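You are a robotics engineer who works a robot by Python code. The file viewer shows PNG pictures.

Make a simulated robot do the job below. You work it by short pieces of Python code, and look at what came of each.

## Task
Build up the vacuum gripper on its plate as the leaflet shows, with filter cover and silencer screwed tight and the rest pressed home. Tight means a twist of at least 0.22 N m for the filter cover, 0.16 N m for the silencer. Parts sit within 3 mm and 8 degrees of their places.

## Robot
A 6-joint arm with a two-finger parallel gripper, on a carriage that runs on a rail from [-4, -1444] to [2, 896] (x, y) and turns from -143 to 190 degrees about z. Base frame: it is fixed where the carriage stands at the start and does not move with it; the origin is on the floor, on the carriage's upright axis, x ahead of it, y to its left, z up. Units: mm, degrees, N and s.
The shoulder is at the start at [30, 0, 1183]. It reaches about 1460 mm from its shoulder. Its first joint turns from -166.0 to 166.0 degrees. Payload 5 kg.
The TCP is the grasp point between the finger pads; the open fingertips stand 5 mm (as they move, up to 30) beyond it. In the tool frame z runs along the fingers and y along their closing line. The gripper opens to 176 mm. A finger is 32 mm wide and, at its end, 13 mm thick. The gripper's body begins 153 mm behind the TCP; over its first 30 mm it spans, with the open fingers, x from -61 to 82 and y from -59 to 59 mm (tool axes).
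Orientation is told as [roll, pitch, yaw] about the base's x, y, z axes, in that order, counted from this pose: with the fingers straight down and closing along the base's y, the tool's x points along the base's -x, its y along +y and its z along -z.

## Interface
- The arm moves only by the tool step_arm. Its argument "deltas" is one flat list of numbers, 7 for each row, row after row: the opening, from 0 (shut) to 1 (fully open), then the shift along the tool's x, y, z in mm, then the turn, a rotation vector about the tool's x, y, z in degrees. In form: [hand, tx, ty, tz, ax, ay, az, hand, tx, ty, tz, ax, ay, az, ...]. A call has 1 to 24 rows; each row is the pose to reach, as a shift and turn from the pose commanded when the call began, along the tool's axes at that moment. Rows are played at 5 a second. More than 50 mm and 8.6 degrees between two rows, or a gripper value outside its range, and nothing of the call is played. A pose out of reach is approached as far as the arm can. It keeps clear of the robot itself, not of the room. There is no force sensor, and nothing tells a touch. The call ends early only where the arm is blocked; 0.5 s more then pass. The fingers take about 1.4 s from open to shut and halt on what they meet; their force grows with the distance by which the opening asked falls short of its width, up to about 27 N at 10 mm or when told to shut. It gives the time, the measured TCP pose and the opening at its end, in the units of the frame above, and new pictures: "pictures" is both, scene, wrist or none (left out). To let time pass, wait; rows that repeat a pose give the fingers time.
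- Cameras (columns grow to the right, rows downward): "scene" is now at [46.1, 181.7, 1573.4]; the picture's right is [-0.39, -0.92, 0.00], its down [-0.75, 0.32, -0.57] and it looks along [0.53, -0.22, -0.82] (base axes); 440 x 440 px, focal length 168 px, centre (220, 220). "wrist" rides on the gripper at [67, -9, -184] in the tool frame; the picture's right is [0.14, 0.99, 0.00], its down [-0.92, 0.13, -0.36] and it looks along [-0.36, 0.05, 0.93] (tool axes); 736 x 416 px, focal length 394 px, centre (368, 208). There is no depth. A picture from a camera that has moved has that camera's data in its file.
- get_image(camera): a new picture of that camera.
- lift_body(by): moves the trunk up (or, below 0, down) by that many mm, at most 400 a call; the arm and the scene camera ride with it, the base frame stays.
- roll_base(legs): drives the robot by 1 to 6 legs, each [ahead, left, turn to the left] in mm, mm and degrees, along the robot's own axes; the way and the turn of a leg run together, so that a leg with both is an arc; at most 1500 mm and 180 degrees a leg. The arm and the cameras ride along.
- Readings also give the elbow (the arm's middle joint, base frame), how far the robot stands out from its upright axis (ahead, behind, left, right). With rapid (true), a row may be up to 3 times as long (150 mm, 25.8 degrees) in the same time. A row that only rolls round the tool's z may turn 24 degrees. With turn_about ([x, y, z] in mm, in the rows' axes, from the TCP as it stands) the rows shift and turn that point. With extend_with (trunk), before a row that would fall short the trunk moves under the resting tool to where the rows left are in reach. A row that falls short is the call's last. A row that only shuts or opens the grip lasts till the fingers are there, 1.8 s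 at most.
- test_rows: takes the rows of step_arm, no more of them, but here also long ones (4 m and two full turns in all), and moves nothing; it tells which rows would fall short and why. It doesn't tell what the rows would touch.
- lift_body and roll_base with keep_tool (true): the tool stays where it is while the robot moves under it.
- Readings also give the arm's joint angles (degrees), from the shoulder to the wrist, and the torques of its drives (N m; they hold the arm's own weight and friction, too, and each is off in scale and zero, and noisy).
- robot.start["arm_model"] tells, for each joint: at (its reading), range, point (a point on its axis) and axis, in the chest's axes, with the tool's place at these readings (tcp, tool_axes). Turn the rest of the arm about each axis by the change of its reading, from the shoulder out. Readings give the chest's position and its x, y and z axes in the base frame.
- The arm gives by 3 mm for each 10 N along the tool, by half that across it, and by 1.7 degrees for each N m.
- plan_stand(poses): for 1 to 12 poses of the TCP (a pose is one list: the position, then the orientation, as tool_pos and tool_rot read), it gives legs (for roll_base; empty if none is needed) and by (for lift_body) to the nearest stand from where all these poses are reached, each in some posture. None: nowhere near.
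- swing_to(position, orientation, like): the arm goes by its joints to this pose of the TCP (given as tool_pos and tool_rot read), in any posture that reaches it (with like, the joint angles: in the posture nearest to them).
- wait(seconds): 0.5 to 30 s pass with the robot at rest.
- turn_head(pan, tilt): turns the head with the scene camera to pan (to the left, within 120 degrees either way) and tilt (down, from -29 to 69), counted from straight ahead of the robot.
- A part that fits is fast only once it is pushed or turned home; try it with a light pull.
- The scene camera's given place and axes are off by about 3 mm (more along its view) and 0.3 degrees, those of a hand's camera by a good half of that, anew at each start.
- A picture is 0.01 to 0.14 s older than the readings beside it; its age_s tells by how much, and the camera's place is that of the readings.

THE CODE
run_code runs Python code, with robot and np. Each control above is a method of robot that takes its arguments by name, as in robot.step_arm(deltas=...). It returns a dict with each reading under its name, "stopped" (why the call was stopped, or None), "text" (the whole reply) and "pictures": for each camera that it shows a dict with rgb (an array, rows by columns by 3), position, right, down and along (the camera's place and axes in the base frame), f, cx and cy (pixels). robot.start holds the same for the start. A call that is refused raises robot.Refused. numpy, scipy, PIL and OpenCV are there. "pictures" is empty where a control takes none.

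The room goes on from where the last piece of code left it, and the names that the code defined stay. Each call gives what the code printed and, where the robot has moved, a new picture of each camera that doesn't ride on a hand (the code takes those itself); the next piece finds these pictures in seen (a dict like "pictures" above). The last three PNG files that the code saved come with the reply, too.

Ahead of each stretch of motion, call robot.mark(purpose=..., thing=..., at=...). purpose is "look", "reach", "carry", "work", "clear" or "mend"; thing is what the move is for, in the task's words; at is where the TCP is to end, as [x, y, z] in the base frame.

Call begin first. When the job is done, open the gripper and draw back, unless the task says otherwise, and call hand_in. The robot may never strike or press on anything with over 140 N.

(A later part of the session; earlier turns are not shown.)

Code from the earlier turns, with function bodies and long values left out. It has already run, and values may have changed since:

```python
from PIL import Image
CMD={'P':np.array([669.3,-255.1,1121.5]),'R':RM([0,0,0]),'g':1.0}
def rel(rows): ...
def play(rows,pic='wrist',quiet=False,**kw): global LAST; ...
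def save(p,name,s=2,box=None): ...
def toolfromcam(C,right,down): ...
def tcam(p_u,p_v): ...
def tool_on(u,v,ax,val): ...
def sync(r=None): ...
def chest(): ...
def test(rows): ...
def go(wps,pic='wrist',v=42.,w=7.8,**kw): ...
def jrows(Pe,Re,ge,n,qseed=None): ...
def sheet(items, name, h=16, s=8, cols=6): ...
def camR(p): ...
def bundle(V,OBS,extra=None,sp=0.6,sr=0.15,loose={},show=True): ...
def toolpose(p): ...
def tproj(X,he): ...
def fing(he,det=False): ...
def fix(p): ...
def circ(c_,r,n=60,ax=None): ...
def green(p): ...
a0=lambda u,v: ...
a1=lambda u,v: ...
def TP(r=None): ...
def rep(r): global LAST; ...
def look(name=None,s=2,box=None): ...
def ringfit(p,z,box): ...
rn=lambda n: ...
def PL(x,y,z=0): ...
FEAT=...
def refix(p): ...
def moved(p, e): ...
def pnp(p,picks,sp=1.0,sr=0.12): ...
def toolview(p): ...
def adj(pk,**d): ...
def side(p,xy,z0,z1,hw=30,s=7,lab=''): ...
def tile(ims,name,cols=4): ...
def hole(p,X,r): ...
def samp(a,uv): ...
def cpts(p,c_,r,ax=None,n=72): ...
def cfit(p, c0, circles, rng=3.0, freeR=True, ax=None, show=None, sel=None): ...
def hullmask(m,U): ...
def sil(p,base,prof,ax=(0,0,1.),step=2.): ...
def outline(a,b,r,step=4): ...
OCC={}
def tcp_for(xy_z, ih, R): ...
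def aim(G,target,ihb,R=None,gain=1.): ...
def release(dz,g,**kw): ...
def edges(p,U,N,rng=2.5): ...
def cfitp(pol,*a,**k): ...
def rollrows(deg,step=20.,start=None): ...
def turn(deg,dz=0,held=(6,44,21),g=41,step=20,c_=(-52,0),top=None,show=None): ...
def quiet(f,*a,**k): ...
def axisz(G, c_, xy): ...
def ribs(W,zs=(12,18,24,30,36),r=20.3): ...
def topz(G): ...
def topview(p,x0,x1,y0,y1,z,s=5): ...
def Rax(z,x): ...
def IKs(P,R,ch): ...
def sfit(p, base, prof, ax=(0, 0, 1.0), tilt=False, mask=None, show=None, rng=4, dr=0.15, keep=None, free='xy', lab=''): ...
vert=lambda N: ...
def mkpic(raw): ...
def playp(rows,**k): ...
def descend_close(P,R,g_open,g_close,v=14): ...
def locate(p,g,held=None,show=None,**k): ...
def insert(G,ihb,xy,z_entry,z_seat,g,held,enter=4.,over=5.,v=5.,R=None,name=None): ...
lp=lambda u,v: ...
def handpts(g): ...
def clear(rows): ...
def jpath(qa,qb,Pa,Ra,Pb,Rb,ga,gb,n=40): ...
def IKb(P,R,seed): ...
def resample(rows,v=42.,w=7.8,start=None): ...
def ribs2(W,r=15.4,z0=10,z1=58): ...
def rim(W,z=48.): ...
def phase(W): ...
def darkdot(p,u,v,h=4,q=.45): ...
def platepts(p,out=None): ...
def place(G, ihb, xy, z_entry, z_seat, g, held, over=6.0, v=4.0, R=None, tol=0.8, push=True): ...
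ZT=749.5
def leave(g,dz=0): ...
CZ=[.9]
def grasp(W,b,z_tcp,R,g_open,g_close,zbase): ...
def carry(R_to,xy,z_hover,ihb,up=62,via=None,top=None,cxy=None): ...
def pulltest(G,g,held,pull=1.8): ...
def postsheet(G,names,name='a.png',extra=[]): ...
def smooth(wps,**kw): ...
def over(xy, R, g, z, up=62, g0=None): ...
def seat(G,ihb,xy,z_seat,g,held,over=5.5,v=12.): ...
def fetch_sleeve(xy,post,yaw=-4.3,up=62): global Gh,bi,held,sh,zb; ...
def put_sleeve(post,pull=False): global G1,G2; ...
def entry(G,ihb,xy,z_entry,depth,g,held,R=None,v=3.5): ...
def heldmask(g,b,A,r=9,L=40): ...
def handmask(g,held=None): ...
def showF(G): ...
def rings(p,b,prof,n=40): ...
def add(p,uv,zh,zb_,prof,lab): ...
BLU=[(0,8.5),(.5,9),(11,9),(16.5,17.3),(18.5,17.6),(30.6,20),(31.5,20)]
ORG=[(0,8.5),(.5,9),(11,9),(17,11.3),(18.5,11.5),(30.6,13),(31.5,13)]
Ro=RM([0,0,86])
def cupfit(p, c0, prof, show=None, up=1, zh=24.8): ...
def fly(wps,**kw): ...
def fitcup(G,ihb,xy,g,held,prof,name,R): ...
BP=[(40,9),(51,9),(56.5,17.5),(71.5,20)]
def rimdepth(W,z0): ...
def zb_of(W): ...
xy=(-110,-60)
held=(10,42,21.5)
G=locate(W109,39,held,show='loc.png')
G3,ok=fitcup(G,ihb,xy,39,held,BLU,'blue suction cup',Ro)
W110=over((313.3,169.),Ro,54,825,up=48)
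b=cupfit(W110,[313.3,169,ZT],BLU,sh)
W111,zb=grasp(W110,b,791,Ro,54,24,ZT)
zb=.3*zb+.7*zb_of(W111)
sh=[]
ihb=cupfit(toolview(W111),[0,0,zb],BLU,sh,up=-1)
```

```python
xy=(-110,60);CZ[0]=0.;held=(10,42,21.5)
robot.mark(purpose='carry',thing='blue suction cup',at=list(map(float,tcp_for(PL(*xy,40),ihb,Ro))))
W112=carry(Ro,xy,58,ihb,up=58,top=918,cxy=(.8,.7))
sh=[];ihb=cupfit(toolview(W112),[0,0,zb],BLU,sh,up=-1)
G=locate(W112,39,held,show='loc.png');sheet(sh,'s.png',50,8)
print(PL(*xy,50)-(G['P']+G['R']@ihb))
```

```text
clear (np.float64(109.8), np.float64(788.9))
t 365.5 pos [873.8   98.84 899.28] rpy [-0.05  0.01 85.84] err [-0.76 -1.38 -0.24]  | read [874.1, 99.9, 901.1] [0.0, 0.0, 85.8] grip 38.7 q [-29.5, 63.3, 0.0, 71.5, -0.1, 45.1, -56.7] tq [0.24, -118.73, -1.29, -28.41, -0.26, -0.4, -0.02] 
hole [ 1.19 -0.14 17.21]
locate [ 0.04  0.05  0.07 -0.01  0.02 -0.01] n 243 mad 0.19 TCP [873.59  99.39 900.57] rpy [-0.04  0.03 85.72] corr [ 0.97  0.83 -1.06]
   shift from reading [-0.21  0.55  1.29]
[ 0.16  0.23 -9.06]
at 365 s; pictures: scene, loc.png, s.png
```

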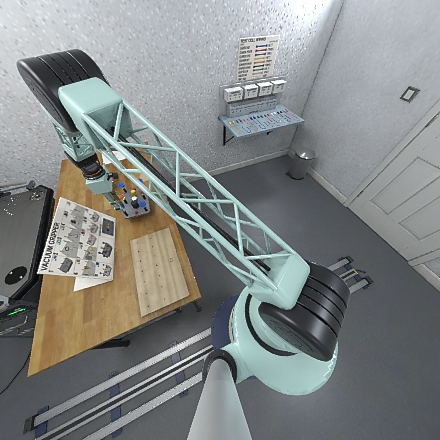

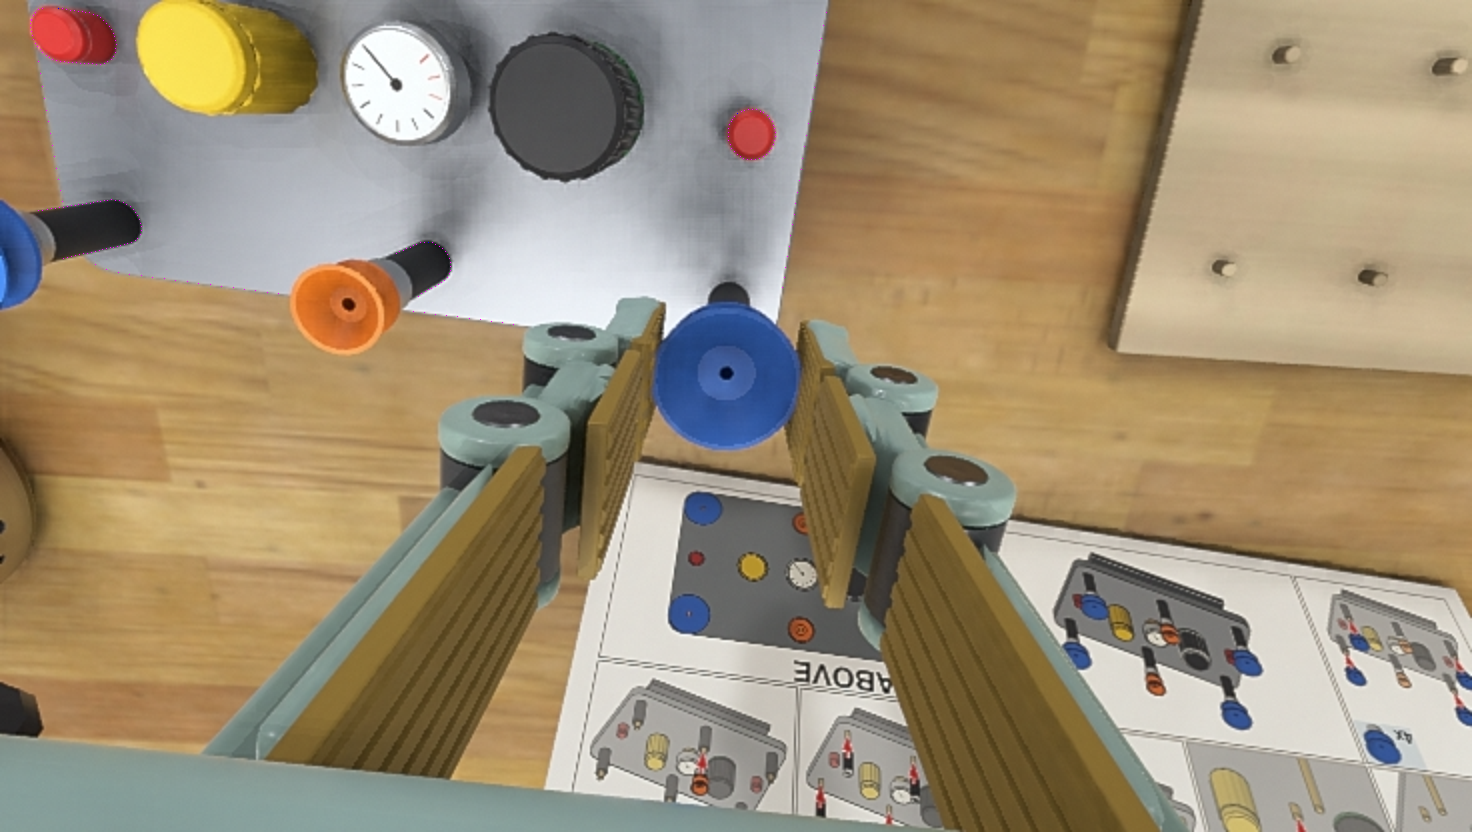

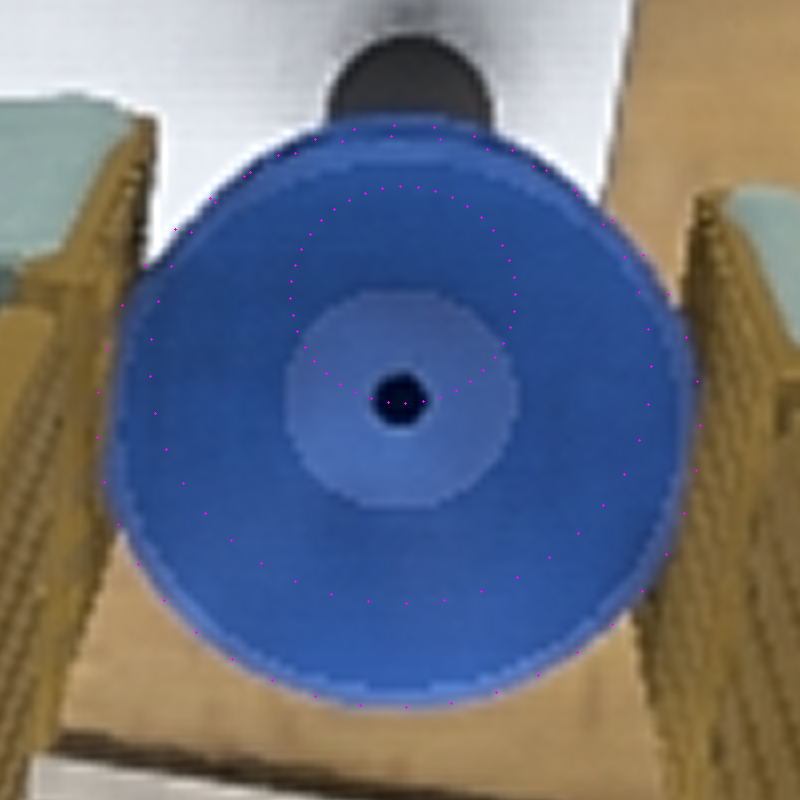

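```python
G3,ok=fitcup(G,ihb,xy,39,held,BLU,'blue suction cup',Ro);print(ok)
```

```text
off [ 0.16  0.23 -9.06]
t 366.6 pos [873.85 100.11 885.53] rpy [-0.06  0.06 85.71] err [-0.84 -0.37 -0.93]  | read [873.5, 100.5, 887.5] [0.0, 0.0, 85.8] grip 38.7 q [-29.5, 64.3, 0.0, 71.2, -0.1, 44.6, -56.7] tq [0.8, -118.88, -1.38, -27.87, -0.23, -0.57, 0.0] 
locate [ 0.   -0.    0.02  0.    0.   -0.  ] n 223 mad 0.20 TCP [873.62  99.67 885.85] rpy [-0.05  0.05 85.68] corr [1.08 0.82 0.61]
   shift from reading [-0.24 -0.45  0.32]
entry give -1.35 left [ 0.12 -0.02  1.67]
hole [ 1.18 -0.14 17.21]
t 367.5 pos [874.43 100.36 881.61] rpy [ 0.22 -0.06 85.69] err [-0.27 -0.13  6.66]  | read [875.1, 100.9, 882.0] [0.2, 0.1, 85.8] grip 38.7 q [-29.5, 64.8, 0.0, 70.7, 0.1, 44.7, -56.8] tq [0.43, -100.57, -1.35, -25.09, -0.42, -1.42, -0.02] 
locate [-0.02  0.03 -0.07 -0.01 -0.02 -0.  ] n 213 mad 0.20 TCP [874.01  99.71 881.14] rpy [ 0.2  -0.03 85.61] corr [ 0.69  0.78 -6.19]
   shift from reading [-0.42 -0.65 -0.47]
seat: left [-0.09 -0.13  0.38] give 6.12
hole [ 1.11 -0.01 17.21]
t 368.1 pos [873.88  99.03 880.52] rpy [ 0.01 -0.1  85.81] err [-0.81 -1.46 -2.36]  | read [875.1, 100.9, 882.0] [0.1, 0.0, 85.8] grip 38.7 q [-29.5, 64.6, 0.0, 71.2, 0.1, 44.2, -56.8] tq [2.26, -124.15, -1.32, -26.73, -0.52, 0.57, -0.06] 
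locate [-0.    0.07 -0.03 -0.   -0.01 -0.02] n 211 mad 0.22 TCP [873.94  99.7  880.97] rpy [-0.02 -0.1  85.61] corr [0.75 0.78 1.9 ]
   shift from reading [0.06 0.67 0.45]
PULL: rose -0.16 of 1.8
hole [ 1.13  0.01 17.21]
True
at 368 s; pictures: scene, s.png
```

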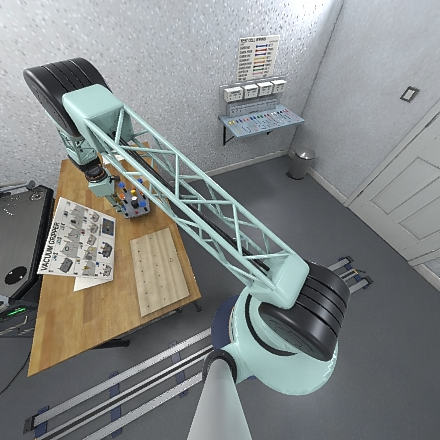

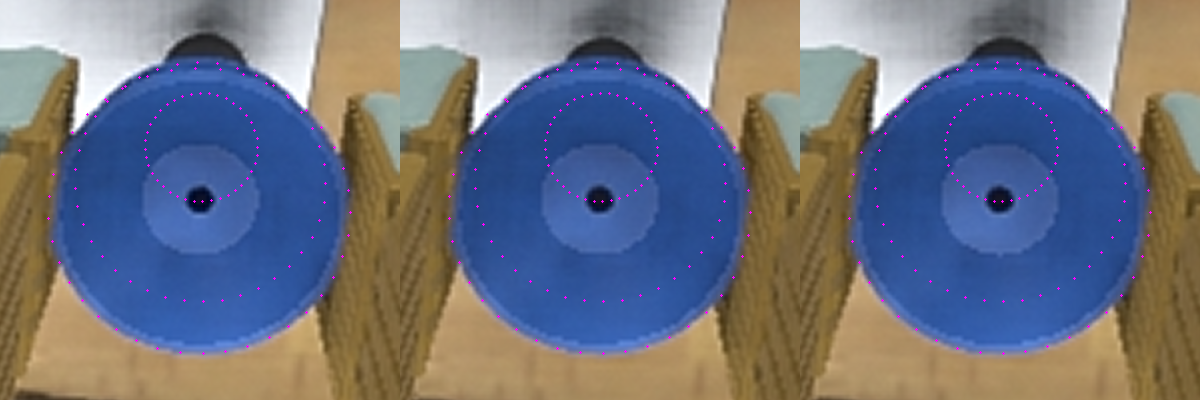

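```python
OCC['cNL']=((-110,60),BP)
robot.mark(purpose='clear',thing='blue suction cup',at=[875,50,1060])
leave(60,-1.8)
W113=fly([(CMD['P']+[0,0,60],Ro,64),(np.array([875,50,1060.]),Ro,110)],rad=28)
save(W113,'w.png')
im=Image.fromarray(W113['rgb']).crop((80,0,420,230)).resize((1360,920),Image.BICUBIC);im.save('s.png')
```

```text
clear (np.float64(125.8), np.float64(875.2))
t 371.2 pos [ 874.03   50.05 1059.63] rpy [-0.27  0.02 85.97] err [-0.97  0.05 -0.37]  | read [874.1, 50.3, 1061.5] [-0.3, 0.2, 86.0] grip 113.4 q [-26.9, 52.3, 0.0, 75.1, -0.2, 52.4, -59.5] tq [0.89, -110.68, -1.5, -29.47, -0.14, -0.48, -0.09]
at 371 s; pictures: scene, w.png, s.png
```

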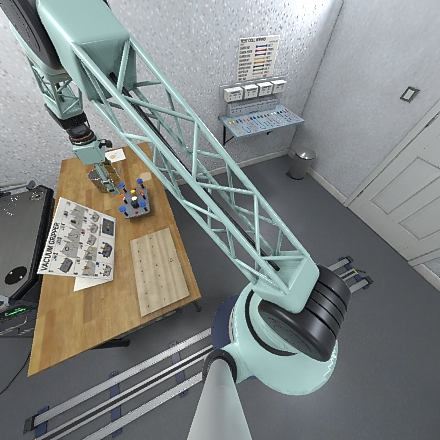

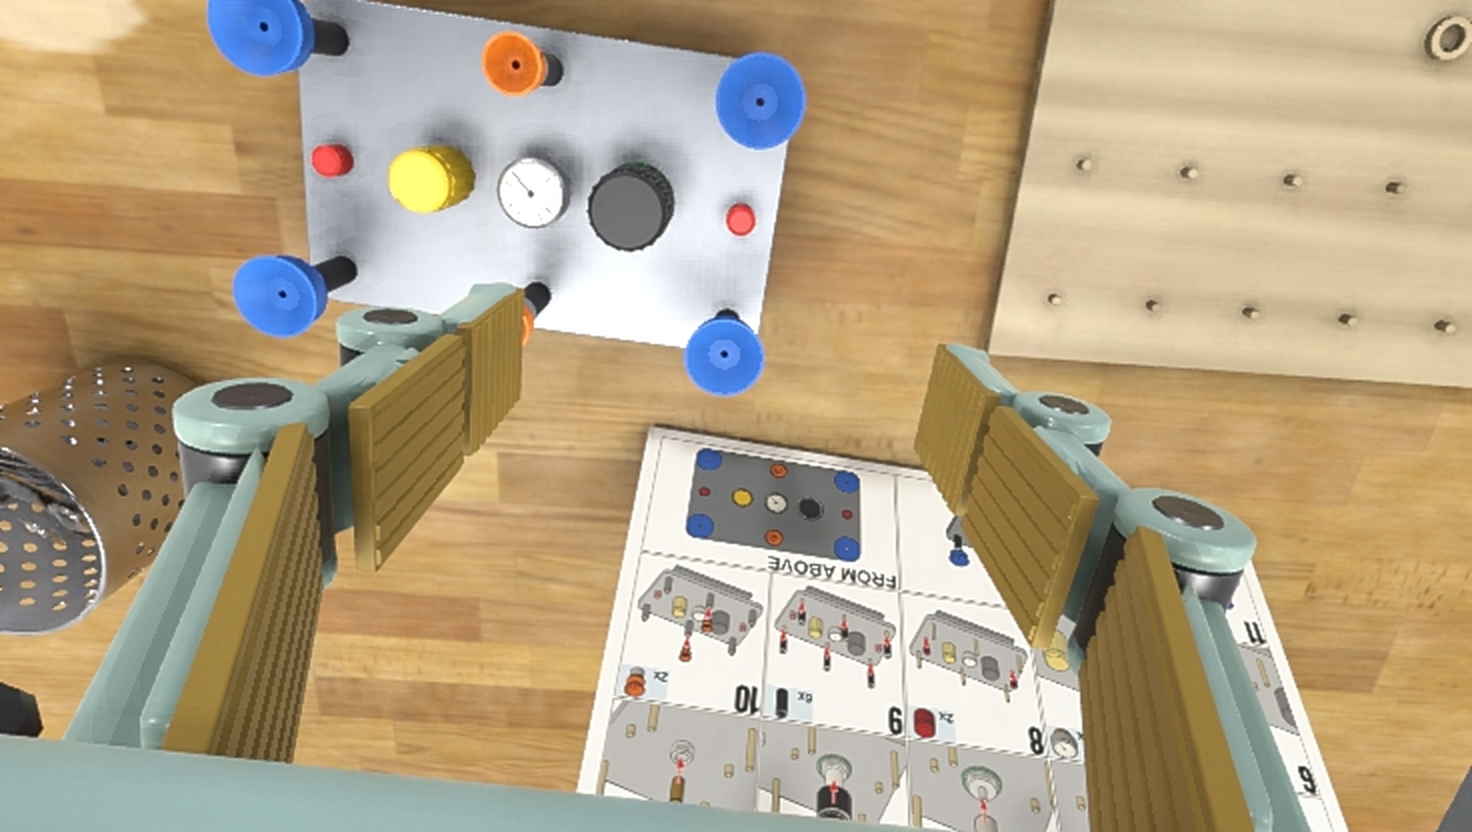

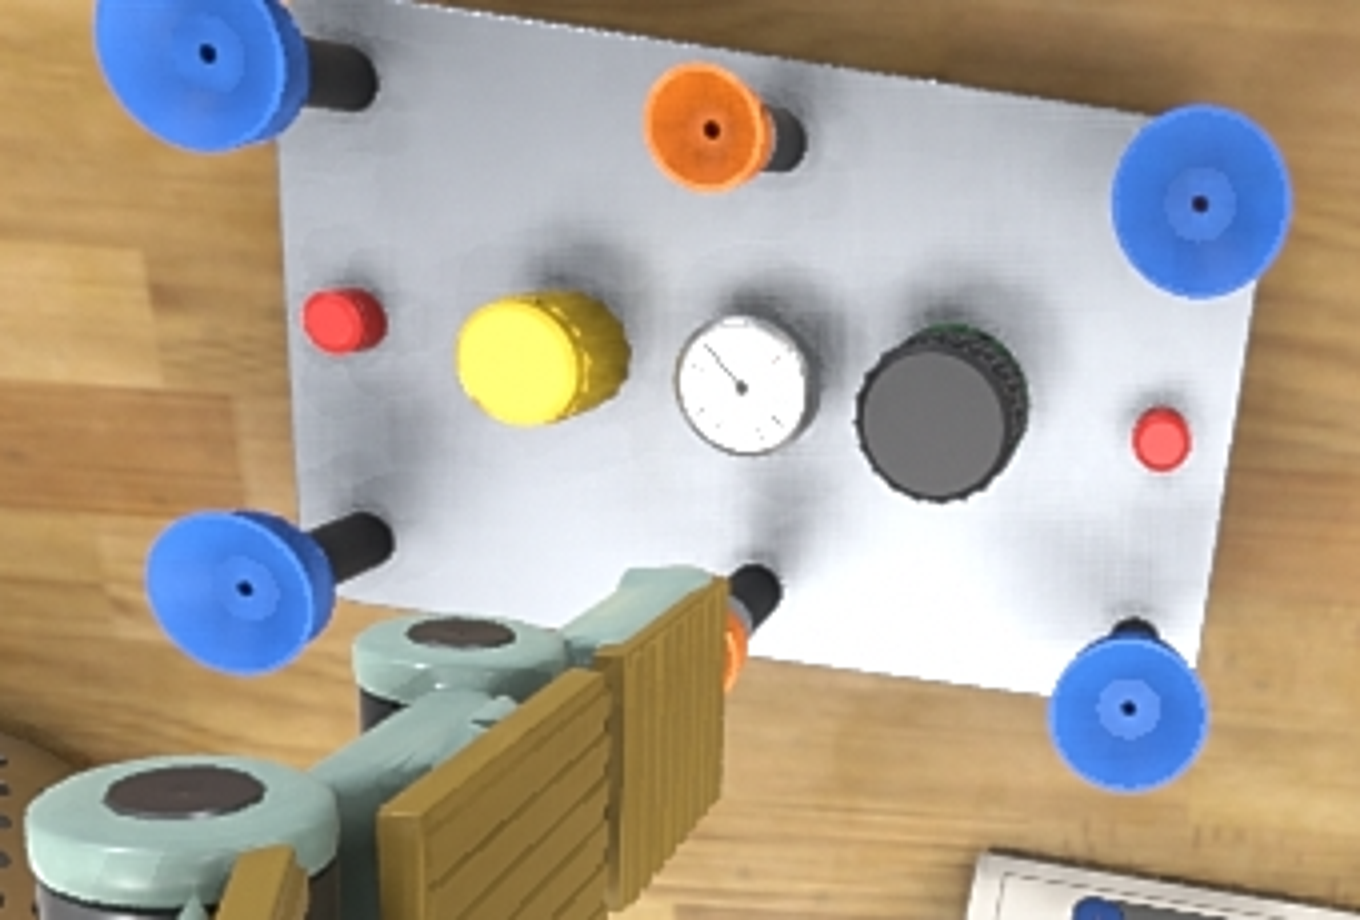

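```python
Gf=quiet(locate,W113,113,None)
for n,G_,pr in (('FR',Gf,BLU),('FL',Gf,BLU),('NR',Gf,BLU),('NL',Gf,BLU),('MR',Gf,ORG),('ML',G,ORG)):
    c=PL(*FEAT[n][:2],39.7);print(n,(quiet(cupfit,G_,c,pr)-c)[:2].round(2))
print('plate shift vs. reading',(Gf['P']-W113['P']).round(2))
```

```text
FR [-0.12  0.11]
FL [0.15 0.07]
NR [0.06 0.42]
NL [0.3  0.19]
MR [-0.11  0.25]
ML [0.25 0.01]
plate shift vs. reading [-0.83  0.65 -0.25]
at 371 s; pictures: none, as the robot has not moved
```

Request:
hand_in()

```text
Handed in.
```

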